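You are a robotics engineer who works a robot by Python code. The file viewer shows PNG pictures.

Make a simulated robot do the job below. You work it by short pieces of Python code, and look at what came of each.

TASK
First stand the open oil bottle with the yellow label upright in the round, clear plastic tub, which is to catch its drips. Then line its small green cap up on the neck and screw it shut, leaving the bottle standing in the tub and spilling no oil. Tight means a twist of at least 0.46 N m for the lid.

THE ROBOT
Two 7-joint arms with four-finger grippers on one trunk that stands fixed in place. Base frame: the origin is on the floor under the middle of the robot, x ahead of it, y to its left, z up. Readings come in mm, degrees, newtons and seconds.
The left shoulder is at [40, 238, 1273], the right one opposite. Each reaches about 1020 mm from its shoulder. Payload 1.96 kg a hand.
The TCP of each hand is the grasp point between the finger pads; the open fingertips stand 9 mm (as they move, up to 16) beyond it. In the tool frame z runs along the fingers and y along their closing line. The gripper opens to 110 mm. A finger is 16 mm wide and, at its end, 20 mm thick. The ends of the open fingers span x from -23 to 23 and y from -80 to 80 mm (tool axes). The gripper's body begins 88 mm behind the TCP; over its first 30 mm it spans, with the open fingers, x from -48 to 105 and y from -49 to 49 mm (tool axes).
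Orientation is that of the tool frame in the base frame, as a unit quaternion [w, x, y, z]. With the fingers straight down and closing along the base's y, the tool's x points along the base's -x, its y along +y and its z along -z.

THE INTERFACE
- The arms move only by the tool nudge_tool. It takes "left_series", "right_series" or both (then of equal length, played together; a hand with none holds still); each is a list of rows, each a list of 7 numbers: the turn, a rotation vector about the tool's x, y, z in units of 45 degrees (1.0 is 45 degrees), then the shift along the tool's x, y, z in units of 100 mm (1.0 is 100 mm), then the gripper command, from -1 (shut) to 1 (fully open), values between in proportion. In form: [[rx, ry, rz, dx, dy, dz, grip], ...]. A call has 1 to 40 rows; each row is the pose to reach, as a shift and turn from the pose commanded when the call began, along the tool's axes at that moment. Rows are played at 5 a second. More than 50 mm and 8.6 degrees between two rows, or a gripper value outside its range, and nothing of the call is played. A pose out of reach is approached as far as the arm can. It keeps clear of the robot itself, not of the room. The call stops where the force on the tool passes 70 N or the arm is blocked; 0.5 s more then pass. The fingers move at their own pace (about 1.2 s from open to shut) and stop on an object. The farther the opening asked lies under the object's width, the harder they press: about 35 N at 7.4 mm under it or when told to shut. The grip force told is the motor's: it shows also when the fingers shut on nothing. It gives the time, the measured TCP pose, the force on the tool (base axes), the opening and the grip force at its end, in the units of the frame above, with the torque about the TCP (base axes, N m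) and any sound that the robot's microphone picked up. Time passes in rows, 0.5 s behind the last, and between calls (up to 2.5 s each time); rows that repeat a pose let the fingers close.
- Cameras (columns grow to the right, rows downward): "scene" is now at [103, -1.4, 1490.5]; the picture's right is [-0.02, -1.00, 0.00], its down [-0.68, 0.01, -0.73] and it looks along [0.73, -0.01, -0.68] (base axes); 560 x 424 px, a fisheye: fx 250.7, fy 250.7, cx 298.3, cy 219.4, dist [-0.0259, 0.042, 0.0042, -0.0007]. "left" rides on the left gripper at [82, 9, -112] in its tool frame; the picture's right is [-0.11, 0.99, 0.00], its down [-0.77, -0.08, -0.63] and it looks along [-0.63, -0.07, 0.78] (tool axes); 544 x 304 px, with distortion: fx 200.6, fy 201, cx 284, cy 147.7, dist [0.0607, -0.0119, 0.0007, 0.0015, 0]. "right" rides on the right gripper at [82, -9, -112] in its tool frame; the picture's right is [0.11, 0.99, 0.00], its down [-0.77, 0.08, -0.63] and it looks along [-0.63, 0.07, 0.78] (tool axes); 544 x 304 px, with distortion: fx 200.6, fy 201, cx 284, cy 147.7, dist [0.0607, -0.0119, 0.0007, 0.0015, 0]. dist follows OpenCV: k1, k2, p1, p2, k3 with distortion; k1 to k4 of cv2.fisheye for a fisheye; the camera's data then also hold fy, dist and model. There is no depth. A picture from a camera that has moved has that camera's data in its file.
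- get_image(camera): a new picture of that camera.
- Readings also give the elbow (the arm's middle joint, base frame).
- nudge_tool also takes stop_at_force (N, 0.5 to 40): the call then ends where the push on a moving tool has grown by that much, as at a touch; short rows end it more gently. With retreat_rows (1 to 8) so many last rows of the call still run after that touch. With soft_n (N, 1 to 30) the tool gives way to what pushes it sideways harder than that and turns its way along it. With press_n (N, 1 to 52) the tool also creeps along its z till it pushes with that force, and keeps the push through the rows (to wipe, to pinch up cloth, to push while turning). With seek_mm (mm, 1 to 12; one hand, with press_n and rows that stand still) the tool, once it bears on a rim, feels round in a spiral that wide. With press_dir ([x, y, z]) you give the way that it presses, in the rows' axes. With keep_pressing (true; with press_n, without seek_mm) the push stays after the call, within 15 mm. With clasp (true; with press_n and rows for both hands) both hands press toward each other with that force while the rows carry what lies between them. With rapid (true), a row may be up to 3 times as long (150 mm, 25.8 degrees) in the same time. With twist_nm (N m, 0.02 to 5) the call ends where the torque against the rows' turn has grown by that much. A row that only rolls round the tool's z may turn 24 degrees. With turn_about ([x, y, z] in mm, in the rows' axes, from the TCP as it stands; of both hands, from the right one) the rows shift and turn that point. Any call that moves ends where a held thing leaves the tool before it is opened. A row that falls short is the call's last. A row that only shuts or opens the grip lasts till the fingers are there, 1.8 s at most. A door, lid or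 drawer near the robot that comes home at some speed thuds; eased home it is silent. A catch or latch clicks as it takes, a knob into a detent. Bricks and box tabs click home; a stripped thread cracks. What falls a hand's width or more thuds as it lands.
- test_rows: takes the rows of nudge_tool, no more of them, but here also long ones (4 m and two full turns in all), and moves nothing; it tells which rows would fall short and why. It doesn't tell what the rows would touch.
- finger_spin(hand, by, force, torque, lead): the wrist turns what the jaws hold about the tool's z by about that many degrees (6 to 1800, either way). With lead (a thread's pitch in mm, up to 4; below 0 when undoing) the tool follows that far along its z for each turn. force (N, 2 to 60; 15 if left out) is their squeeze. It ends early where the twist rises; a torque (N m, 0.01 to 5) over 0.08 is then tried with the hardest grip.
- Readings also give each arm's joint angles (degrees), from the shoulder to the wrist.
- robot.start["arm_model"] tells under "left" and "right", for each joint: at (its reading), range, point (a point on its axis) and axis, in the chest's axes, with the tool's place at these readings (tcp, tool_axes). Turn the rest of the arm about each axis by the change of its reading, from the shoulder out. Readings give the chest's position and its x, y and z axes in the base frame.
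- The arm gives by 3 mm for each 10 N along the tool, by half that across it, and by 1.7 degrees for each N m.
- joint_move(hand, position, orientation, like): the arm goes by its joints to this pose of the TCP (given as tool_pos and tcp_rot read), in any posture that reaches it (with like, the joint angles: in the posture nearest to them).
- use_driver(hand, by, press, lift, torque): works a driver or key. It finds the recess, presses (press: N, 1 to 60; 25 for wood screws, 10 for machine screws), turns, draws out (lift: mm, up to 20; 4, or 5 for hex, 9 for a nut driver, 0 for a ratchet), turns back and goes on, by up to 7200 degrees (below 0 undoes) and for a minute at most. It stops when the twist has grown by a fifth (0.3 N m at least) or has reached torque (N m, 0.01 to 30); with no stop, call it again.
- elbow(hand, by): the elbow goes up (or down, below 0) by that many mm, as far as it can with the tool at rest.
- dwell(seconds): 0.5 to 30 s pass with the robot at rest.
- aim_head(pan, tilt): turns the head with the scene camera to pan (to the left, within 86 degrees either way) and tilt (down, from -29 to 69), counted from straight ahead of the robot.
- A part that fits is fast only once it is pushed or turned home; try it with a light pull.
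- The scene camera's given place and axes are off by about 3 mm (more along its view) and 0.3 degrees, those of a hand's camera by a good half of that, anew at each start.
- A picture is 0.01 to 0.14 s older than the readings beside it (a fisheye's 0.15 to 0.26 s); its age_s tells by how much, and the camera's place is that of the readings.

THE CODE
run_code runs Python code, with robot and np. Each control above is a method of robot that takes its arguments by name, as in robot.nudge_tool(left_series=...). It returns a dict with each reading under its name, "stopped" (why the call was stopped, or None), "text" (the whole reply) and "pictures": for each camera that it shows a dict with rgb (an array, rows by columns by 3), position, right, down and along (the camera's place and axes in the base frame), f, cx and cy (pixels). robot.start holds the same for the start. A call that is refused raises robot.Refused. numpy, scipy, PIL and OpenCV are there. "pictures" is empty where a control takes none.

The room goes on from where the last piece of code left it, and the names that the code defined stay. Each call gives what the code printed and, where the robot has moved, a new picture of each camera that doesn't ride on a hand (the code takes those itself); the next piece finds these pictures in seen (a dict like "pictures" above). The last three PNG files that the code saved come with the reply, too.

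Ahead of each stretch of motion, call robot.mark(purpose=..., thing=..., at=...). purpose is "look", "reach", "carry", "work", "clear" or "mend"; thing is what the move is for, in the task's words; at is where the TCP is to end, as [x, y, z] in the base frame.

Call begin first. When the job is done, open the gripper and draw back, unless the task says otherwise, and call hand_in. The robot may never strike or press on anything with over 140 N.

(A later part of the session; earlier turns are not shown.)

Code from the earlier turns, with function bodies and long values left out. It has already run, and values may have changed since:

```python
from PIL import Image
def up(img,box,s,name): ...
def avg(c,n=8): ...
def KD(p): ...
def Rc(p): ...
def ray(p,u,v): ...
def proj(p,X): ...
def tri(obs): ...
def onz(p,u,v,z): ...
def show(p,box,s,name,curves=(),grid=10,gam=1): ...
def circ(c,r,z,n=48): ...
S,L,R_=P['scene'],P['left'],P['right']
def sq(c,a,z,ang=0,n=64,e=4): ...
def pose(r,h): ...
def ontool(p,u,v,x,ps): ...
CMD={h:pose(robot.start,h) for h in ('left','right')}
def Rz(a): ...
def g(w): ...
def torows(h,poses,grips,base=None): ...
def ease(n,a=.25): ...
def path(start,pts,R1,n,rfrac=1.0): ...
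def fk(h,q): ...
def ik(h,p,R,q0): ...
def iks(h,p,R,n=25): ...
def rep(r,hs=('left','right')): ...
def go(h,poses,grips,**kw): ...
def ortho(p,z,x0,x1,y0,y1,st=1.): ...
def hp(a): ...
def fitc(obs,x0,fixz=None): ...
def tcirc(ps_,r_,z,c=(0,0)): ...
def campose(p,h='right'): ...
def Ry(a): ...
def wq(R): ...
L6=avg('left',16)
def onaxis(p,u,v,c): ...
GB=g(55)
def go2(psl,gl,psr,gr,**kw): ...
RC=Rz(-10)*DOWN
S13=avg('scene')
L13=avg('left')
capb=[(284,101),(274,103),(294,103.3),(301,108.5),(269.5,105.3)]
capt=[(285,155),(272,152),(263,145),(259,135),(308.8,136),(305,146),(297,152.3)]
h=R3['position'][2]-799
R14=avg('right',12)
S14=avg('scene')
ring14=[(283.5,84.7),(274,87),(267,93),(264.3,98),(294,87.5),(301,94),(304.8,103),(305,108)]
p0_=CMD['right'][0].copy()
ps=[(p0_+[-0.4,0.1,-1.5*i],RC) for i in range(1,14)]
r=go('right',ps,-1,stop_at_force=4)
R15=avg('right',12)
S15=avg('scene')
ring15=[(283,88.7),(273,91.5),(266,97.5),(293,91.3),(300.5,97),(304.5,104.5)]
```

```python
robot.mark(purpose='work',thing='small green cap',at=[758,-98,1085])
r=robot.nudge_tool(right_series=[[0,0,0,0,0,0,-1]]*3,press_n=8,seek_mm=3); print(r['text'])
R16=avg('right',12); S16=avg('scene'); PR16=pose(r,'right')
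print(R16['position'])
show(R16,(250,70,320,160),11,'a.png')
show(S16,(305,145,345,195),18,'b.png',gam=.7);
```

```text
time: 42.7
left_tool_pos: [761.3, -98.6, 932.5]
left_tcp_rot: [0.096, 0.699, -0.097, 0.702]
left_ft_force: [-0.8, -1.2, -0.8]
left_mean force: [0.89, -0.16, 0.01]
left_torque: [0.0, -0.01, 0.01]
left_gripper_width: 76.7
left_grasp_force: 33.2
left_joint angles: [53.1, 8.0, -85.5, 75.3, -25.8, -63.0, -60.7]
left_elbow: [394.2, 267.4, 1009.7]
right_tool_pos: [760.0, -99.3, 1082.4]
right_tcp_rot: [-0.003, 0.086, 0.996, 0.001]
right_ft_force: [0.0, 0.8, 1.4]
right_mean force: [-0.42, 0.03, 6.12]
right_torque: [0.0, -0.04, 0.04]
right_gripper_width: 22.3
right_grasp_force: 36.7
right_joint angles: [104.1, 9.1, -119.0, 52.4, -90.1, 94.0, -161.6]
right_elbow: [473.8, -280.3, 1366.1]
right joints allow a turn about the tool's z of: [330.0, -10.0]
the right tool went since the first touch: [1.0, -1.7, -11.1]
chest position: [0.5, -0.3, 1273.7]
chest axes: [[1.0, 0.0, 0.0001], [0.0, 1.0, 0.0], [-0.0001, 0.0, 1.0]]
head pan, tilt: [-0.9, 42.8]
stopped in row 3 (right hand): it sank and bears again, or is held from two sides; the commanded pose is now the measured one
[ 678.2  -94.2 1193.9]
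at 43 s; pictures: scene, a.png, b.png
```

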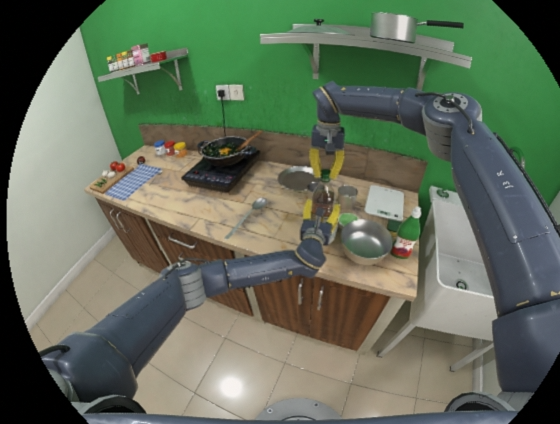

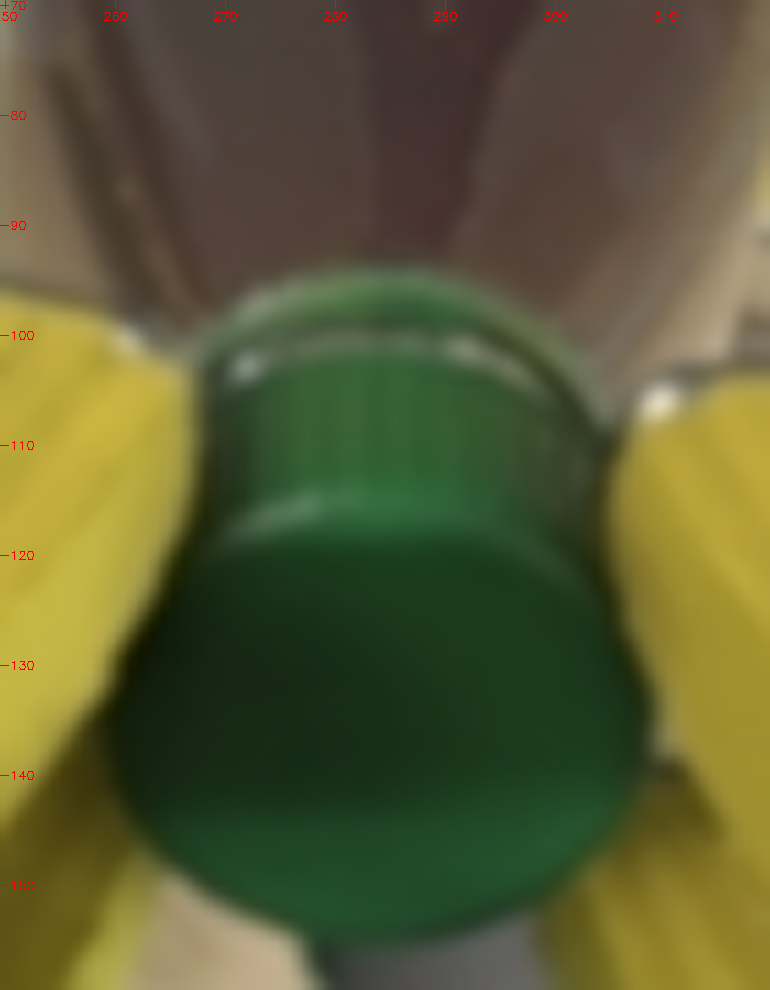

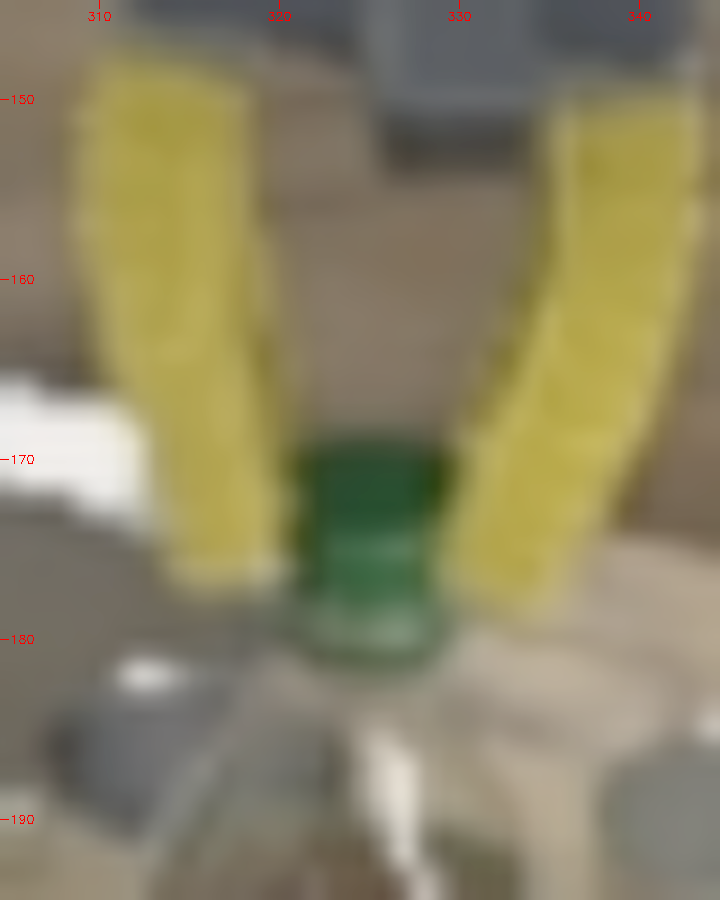

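```python
angs=[6]+list(range(18,222,12))+list(range(217,325,7))
rows=[[0,0,a/45,0,0,0,-1] for a in angs]; print(len(rows),angs[-1])
t=robot.test_rows(right_series=rows)['text']; print(t); assert t.startswith('every')
robot.mark(purpose='work',thing='small green cap',at=[760,-99,1080])
r=robot.nudge_tool(right_series=rows,press_n=5,twist_nm=0.25); print(r['text'])
R17=avg('right',12); S17=avg('scene'); PR17=pose(r,'right'); L17=avg('left')
show(R17,(250,70,320,160),11,'a.png')
show(S17,(305,145,345,195),18,'b.png',gam=.7);
```

```text
34 322
every row is in reach
time: 48.3
left_tool_pos: [761.1, -98.5, 932.5]
left_tcp_rot: [0.093, 0.701, -0.094, 0.701]
left_ft_force: [-0.7, 0.9, 0.1]
left_torque: [-0.01, 0.1, 0.39]
left_gripper_width: 76.1
left_grasp_force: 33.8
left_joint angles: [52.9, 7.8, -85.1, 75.3, -25.3, -63.7, -61.2]
left_elbow: [392.4, 264.3, 1009.8]
right_tool_pos: [760.0, -98.1, 1080.2]
right_tcp_rot: [-0.002, 0.758, -0.652, -0.004]
right_ft_force: [-1.0, 0.0, 0.9]
right_torque: [-0.01, -0.05, -0.43]
right_gripper_width: 22.3
right_grasp_force: 36.4
right_joint angles: [103.2, 9.6, -117.0, 52.6, -92.3, 94.6, 90.2]
right_elbow: [471.9, -281.2, 1357.3]
right joints allow a turn about the tool's z of: [80.0, -260.0]
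chest position: [0.5, -0.3, 1273.7]
chest axes: [[1.0, 0.0, 0.0001], [0.0, 1.0, 0.0], [-0.0001, 0.0, 1.0]]
head pan, tilt: [-0.9, 42.8]
stopped in row 26 (right hand): the torque grew by the amount asked; the commanded pose is now the measured one
at 48 s; pictures: scene, a.png, b.png
```

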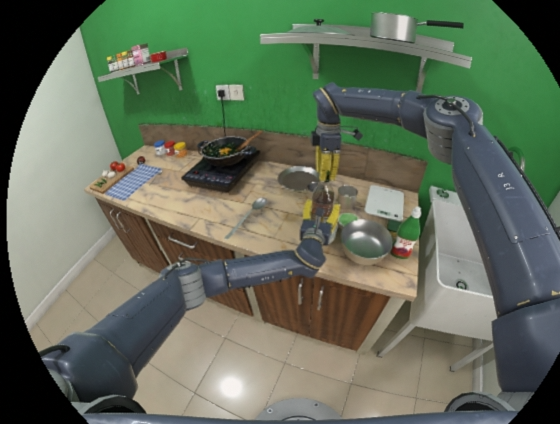

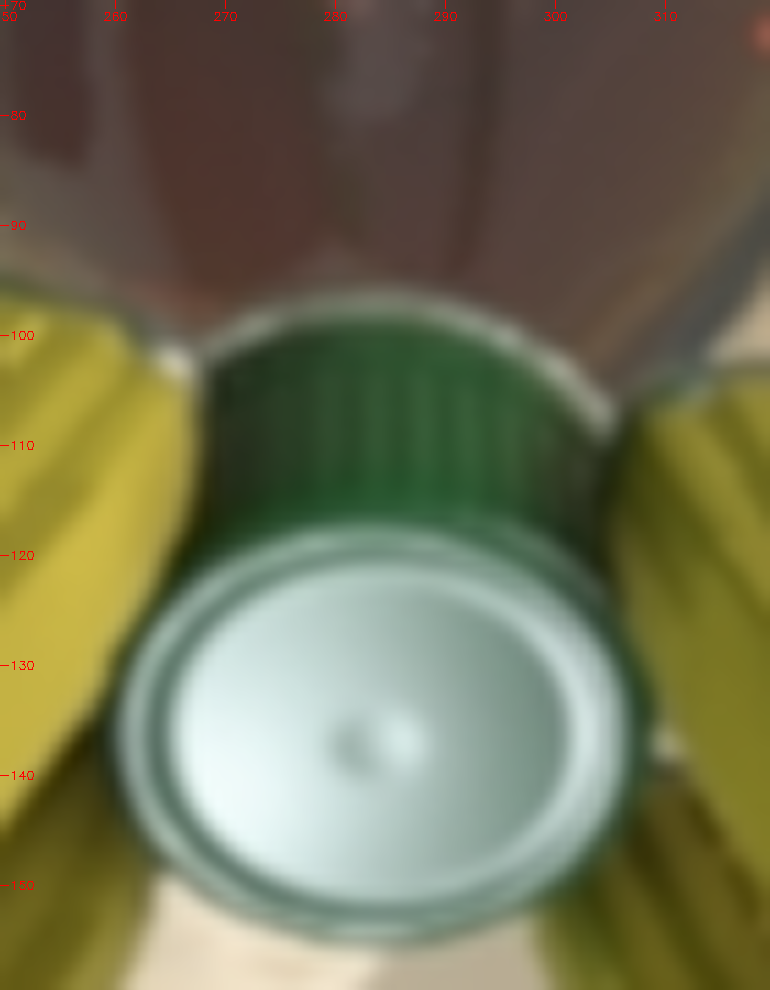

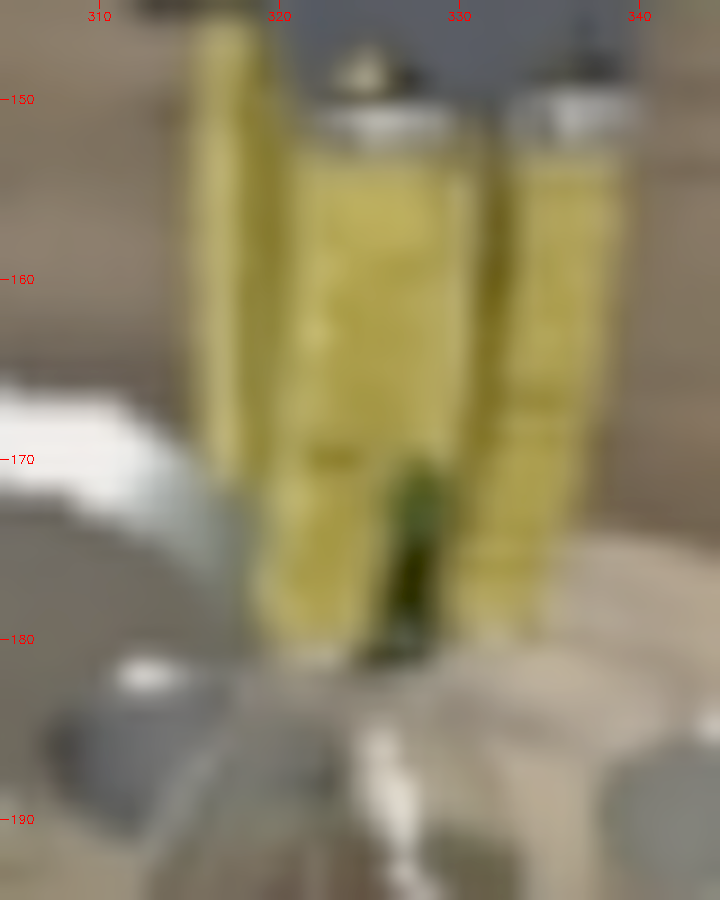

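```python
rows=[[0,0,1.2*i/45,0,0,0.01*i/100,-1] for i in range(1,19)]
r=robot.nudge_tool(right_series=rows,twist_nm=0.2); print(r['text'])
R18=avg('right',12); L18=avg('left')
show(R18,(250,70,320,160),11,'a.png')
a=show(L13,(180,0,380,280),3,None); b=show(L18,(180,0,380,280),3,None)
Image.fromarray(np.hstack([a,b])).save('b.png')
```

```text
time: 49.7
left_tool_pos: [761.3, -98.8, 932.4]
left_tcp_rot: [0.102, 0.698, -0.101, 0.701]
left_ft_force: [0.6, -0.2, 0.2]
left_torque: [0.0, 0.03, -0.08]
left_gripper_width: 77.0
left_grasp_force: 32.8
left_joint angles: [53.2, 8.2, -85.7, 75.4, -26.2, -62.3, -60.4]
left_elbow: [395.6, 270.1, 1007.9]
right_tool_pos: [759.5, -97.7, 1080.2]
right_tcp_rot: [-0.003, 0.744, -0.668, -0.001]
right_ft_force: [0.5, -0.3, -0.9]
right_torque: [0.01, -0.06, 0.09]
right_gripper_width: 22.0
right_grasp_force: 36.8
right_joint angles: [103.3, 9.7, -117.0, 53.1, -92.5, 94.4, 93.1]
right_elbow: [473.8, -282.3, 1358.6]
right joints allow a turn about the tool's z of: [80.0, -260.0]
chest position: [0.6, -0.2, 1273.7]
chest axes: [[1.0, 0.0, 0.0], [0.0, 1.0, -0.0001], [0.0, 0.0001, 1.0]]
head pan, tilt: [-0.9, 42.8]
stopped in row 5 (right hand): the torque grew by the amount asked; the commanded pose is now the measured one
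at 50 s; pictures: scene, a.png, b.png
```

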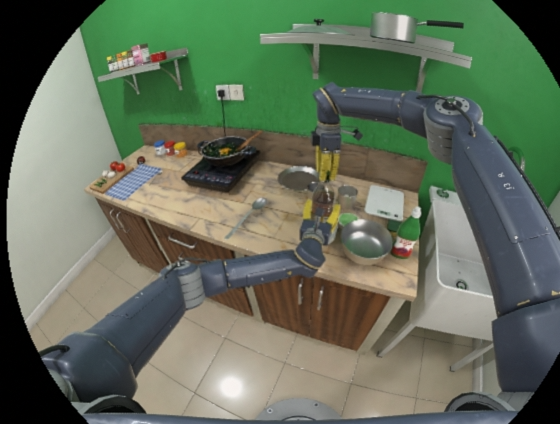

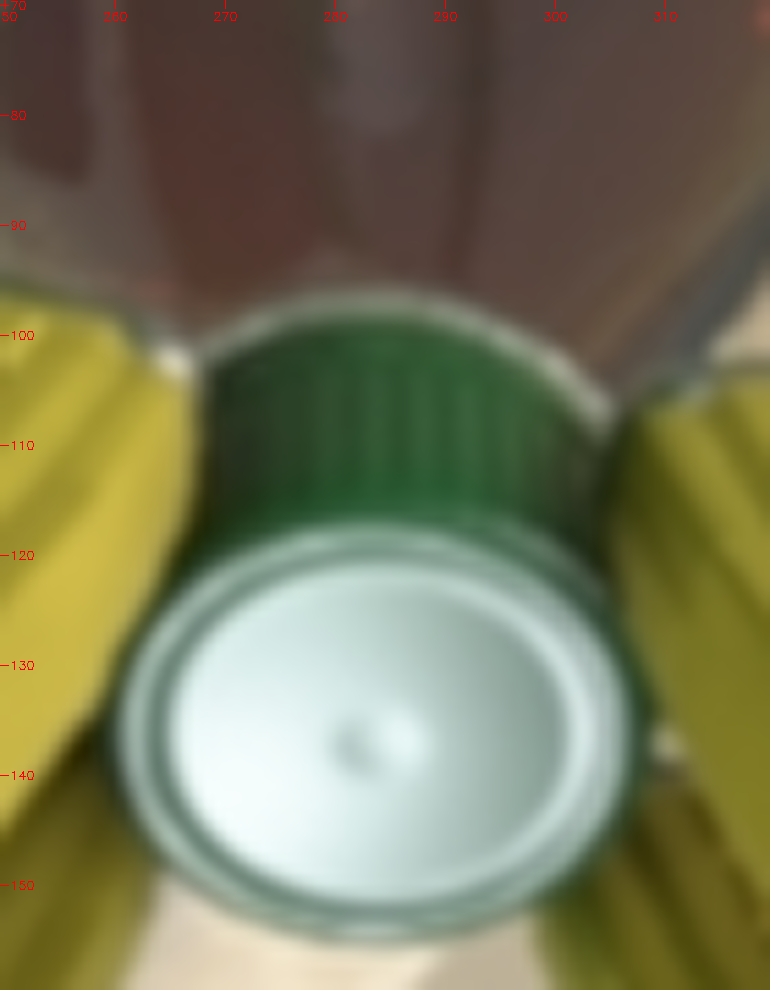

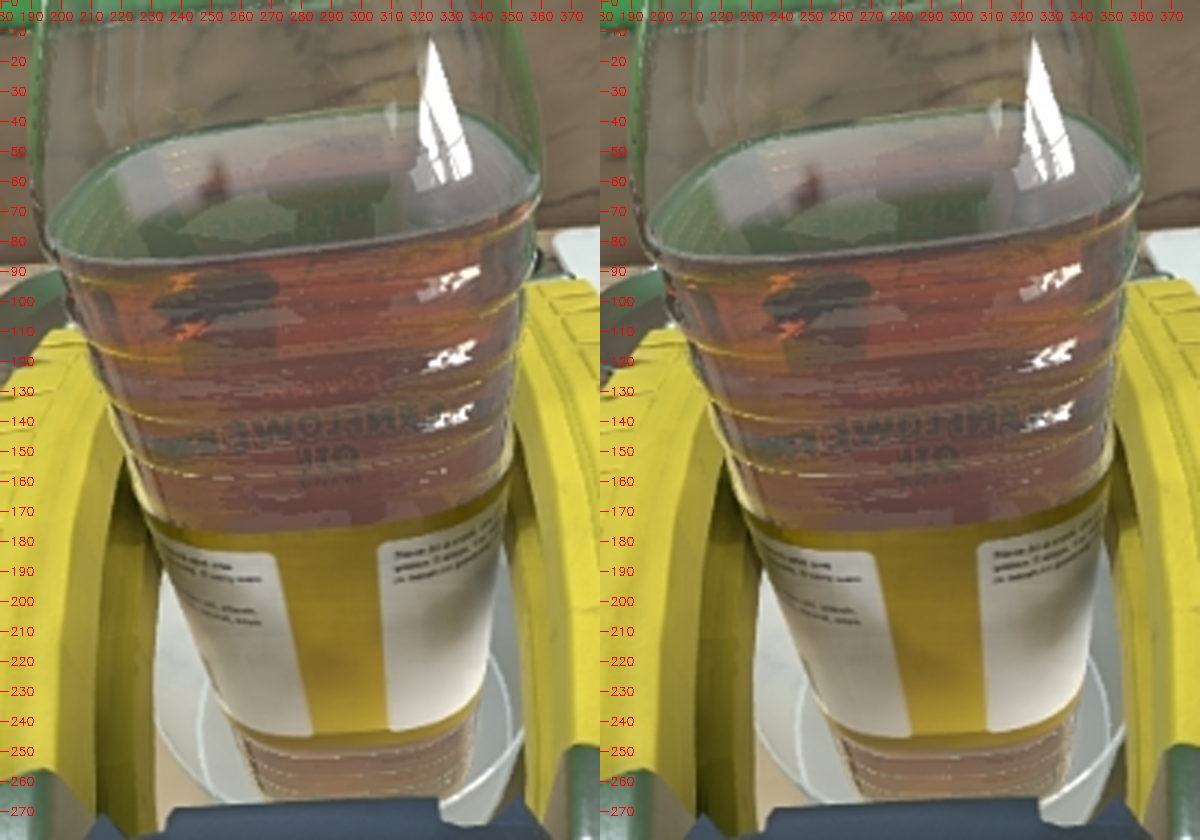

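```python
rows=[[0,0,0.8*i/45,0,0,0,-1] for i in range(1,7)]
r=robot.nudge_tool(right_series=rows,twist_nm=0.7); rep(r)
print([l for l in r['text'].split('\n') if 'allow' in l or 'sound' in l or 'reach' in l])
```

```text
t 52.1 stopped None
left [761.2 -98.8 932.4] z [0.9555, -0.2949, 0.0044] x [-0.004, 0.002, 1.0] F [-0.2, 0.5, 0.6] T [-0.06, 0.0, -0.49] w 77.0 gf 33.3 q [53.5, 8.6, -86.0, 75.6, -26.6, -61.4, -60.1]
right [ 760.9  -98.4 1081.1] z [0.0028, 0.0029, -1.0] x [0.0283, -0.9996, -0.0028] F [-1.0, -0.2, -0.9] T [0.0, 0.0, 0.56] w 22.0 gf 36.9 q [103.3, 9.8, -117.0, 53.3, -92.7, 94.3, 98.1]
["right joints allow a turn about the tool's z of: [70.0, -270.0]"]
at 52 s; pictures: scene
```

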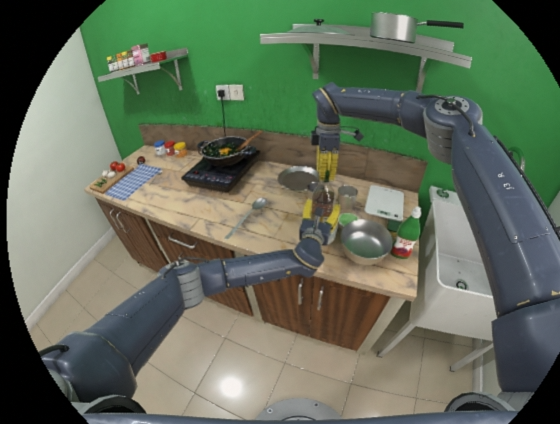

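```python
rows=[[0,0,0.8*i/45,0,0,0,-1] for i in range(1,3)]
r=robot.nudge_tool(right_series=rows,twist_nm=0.4); rep(r)
print([l for l in r['text'].split('\n') if 'allow' in l or 'sound' in l or 'reach' in l])
R19=avg('right',12); L19=avg('left')
show(R19,(250,70,320,160),11,'a.png')
show(L19,(0,0,544,304),2,'b.png',grid=50);
```

```text
t 52.8 stopped None
left [761.2 -98.8 932.4] z [0.955, -0.2965, 0.006] x [-0.0052, 0.0036, 1.0] F [-0.5, 0.3, -0.2] T [-0.06, 0.0, -0.51] w 77.0 gf 33.2 q [53.5, 8.6, -86.0, 75.6, -26.6, -61.4, -60.1]
right [ 760.9  -98.4 1081.1] z [0.0028, 0.0, -1.0] x [0.0057, -1.0, 0.0] F [1.1, -1.0, 0.3] T [-0.02, -0.02, 0.6] w 22.0 gf 36.5 q [103.3, 9.8, -116.9, 53.4, -92.7, 94.3, 99.4]
["right joints allow a turn about the tool's z of: [70.0, -270.0]"]
at 53 s; pictures: scene, a.png, b.png
```

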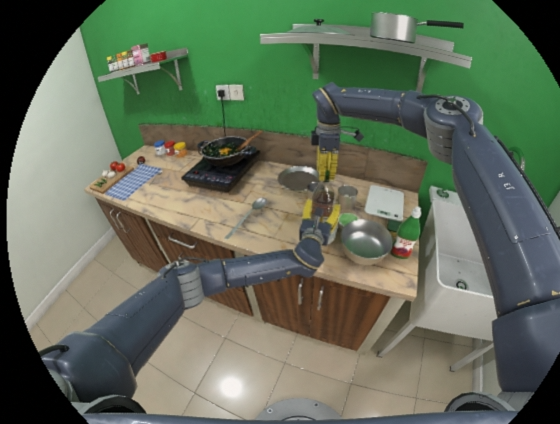

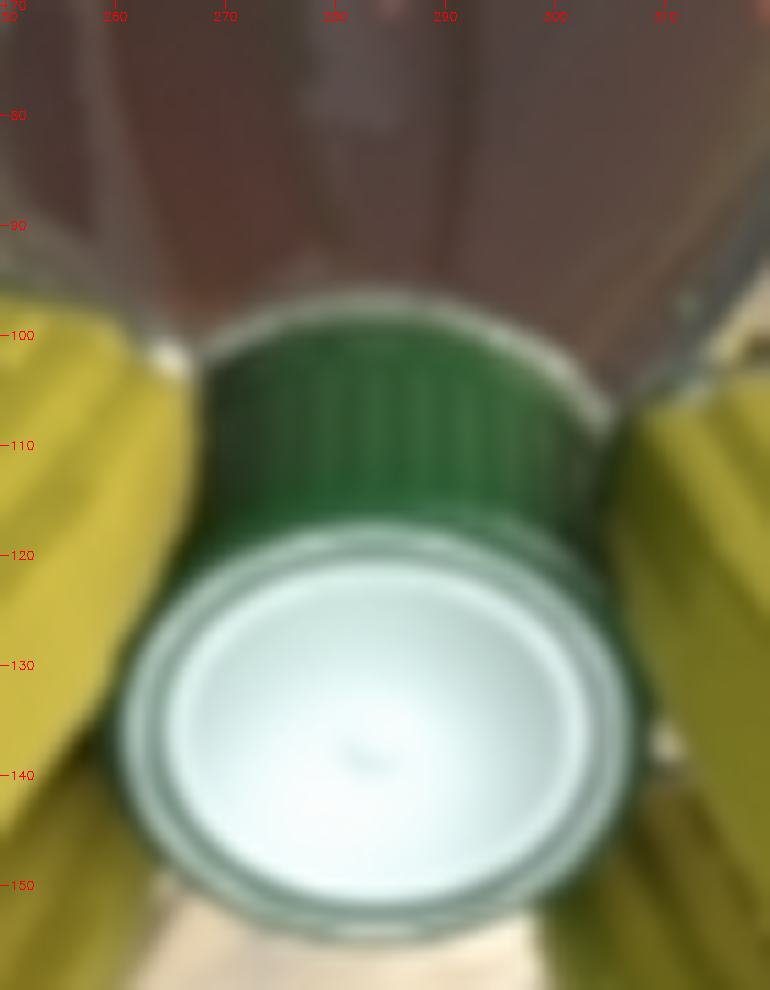

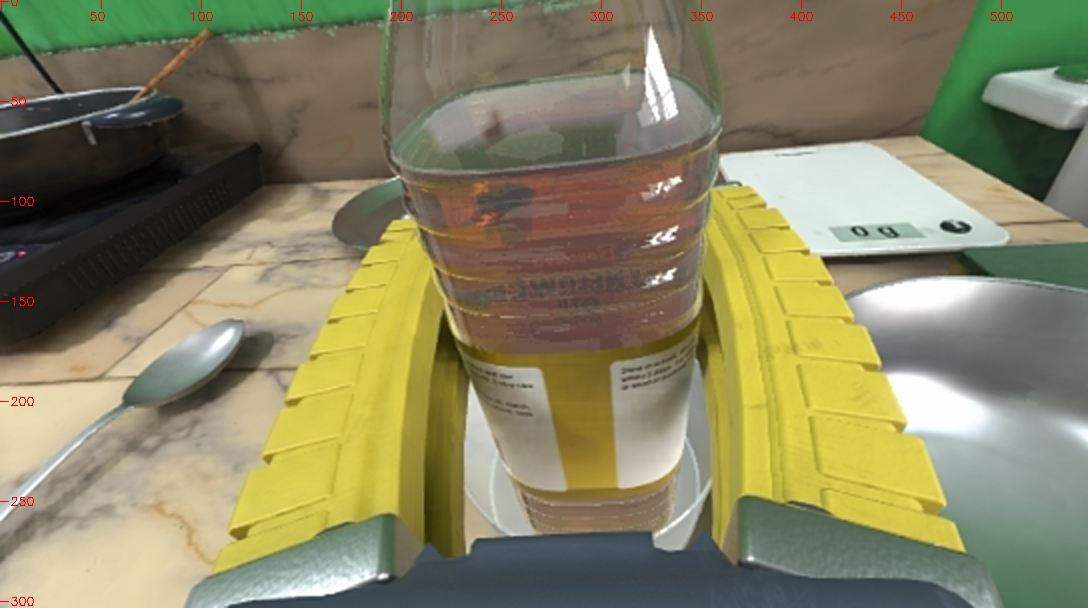

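```python
bw=tri([(S,366.5,238.5),(R_,231.5,101)]); print('bowl rim',bw); assert bw[0][2]<897
CMD['right']=pose(r,'right'); pr_,Rr_=CMD['right']; pl_,Rl_=CMD['left']
axl=Rl_.as_matrix()[:,2]
psr=[(pr_,Rr_)]+path(CMD['right'],[pr_+[0,0,45],(715,-190,1185)],Rr_,14)
psl=[(pl_,Rl_)]*6+path(CMD['left'],[pl_-70*axl+[0,0,5],pl_-170*axl+[0,10,40]],Rl_,9)
gl=[GB]+[1]*14; gr=[g(55)]+list(np.linspace(g(60),1,14))
t=robot.test_rows(left_series=torows('left',psl,gl),right_series=torows('right',psr,gr))['text']; print(t); assert t.startswith('every')
robot.mark(purpose='clear',thing='capped oil bottle in the tub',at=[715,-190,1185])
r=go2(psl,gl,psr,gr)
print([l for l in r['text'].split('\n') if 'sound' in l or 'reach' in l])
S20=avg('scene'); L20=avg('left',12); R20=avg('right',12)
show(S20,(220,140,430,280),5,'a.png')
show(L20,(0,0,544,304),2,'b.png',grid=50)
show(R20,(0,0,544,304),2,'c.png',grid=50);
```

```text
bowl rim (array([ 655.47, -244.14,  886.14]), [np.float64(4.44168987782734), np.float64(4.441689877827378)])
every row is in reach
t 56.8 stopped None
left [596.4 -40.2 972.8] z [0.9588, -0.284, 0.003] x [-0.0026, 0.0018, 1.0] F [-0.6, 0.5, 0.3] T [-0.02, 0.02, -0.01] w 109.8 gf 0.1 q [42.6, 21.0, -83.0, 112.2, -19.4, -82.7, -71.8]
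right [ 713.2 -191.3 1184.8] z [0.0042, 0.0042, -1.0] x [-0.0028, -1.0, -0.0042] F [-0.3, 0.0, -0.6] T [0.01, -0.04, 0.0] w 109.6 gf 0.0 q [115.1, 22.8, -117.8, 68.7, -92.8, 99.8, 98.1]
[]
at 57 s; pictures: scene, a.png, b.png, c.png
```

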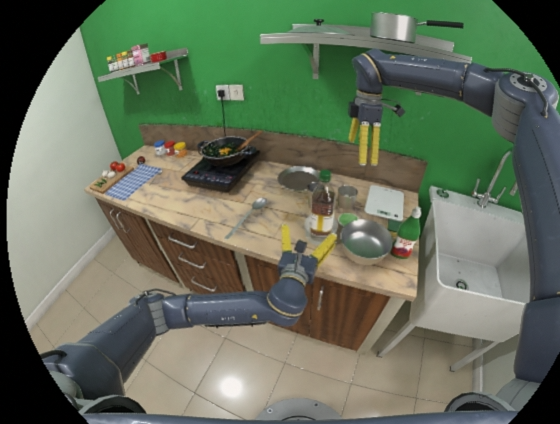

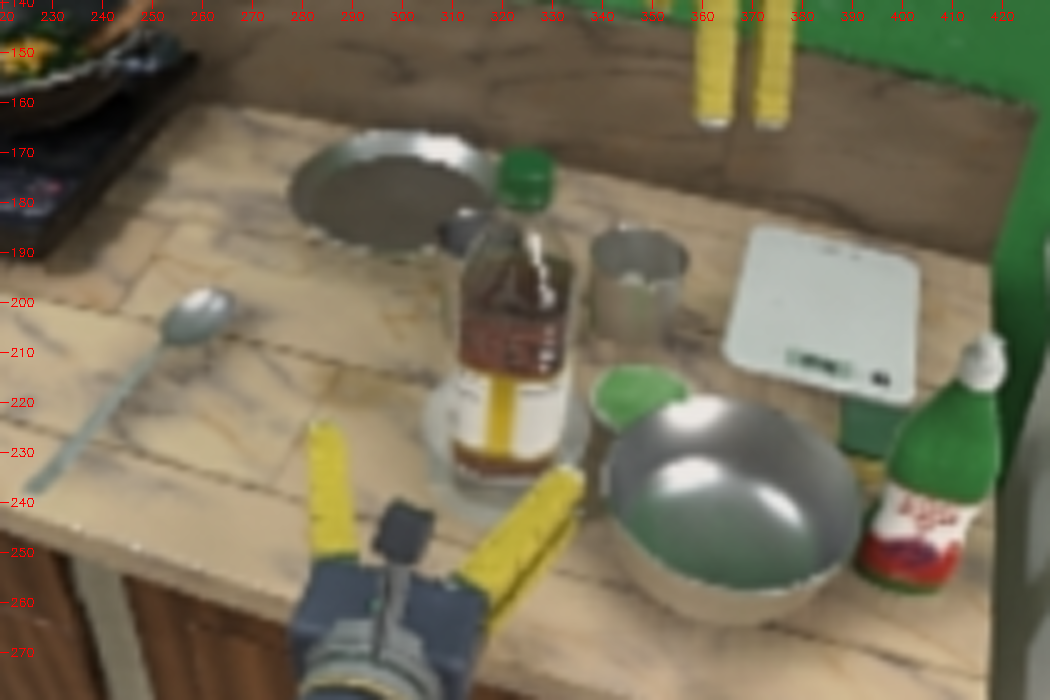

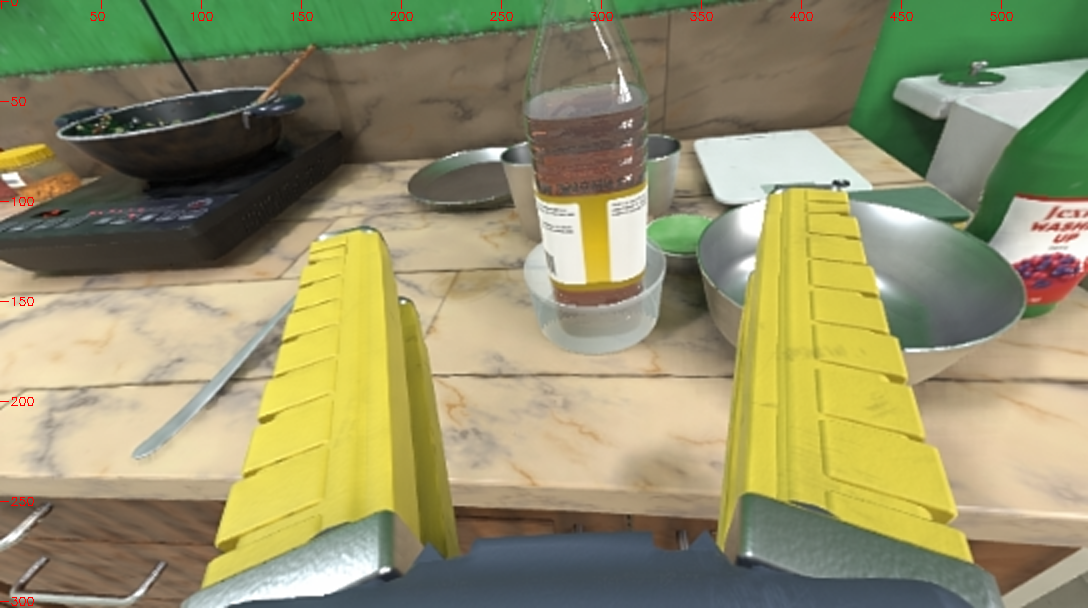

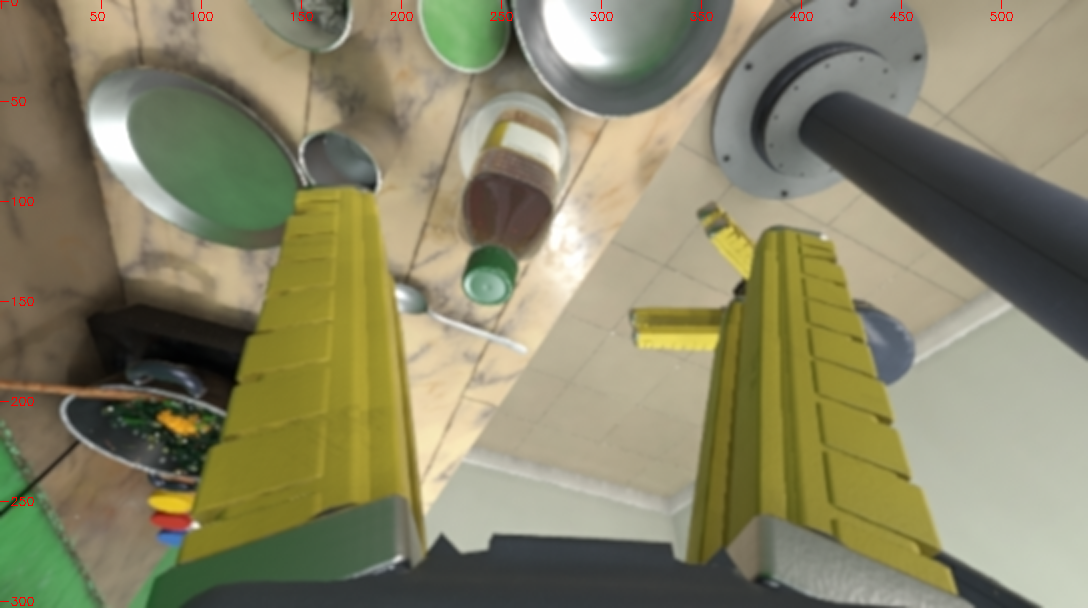

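Request:
hand_in()

```text
Handed in.
```

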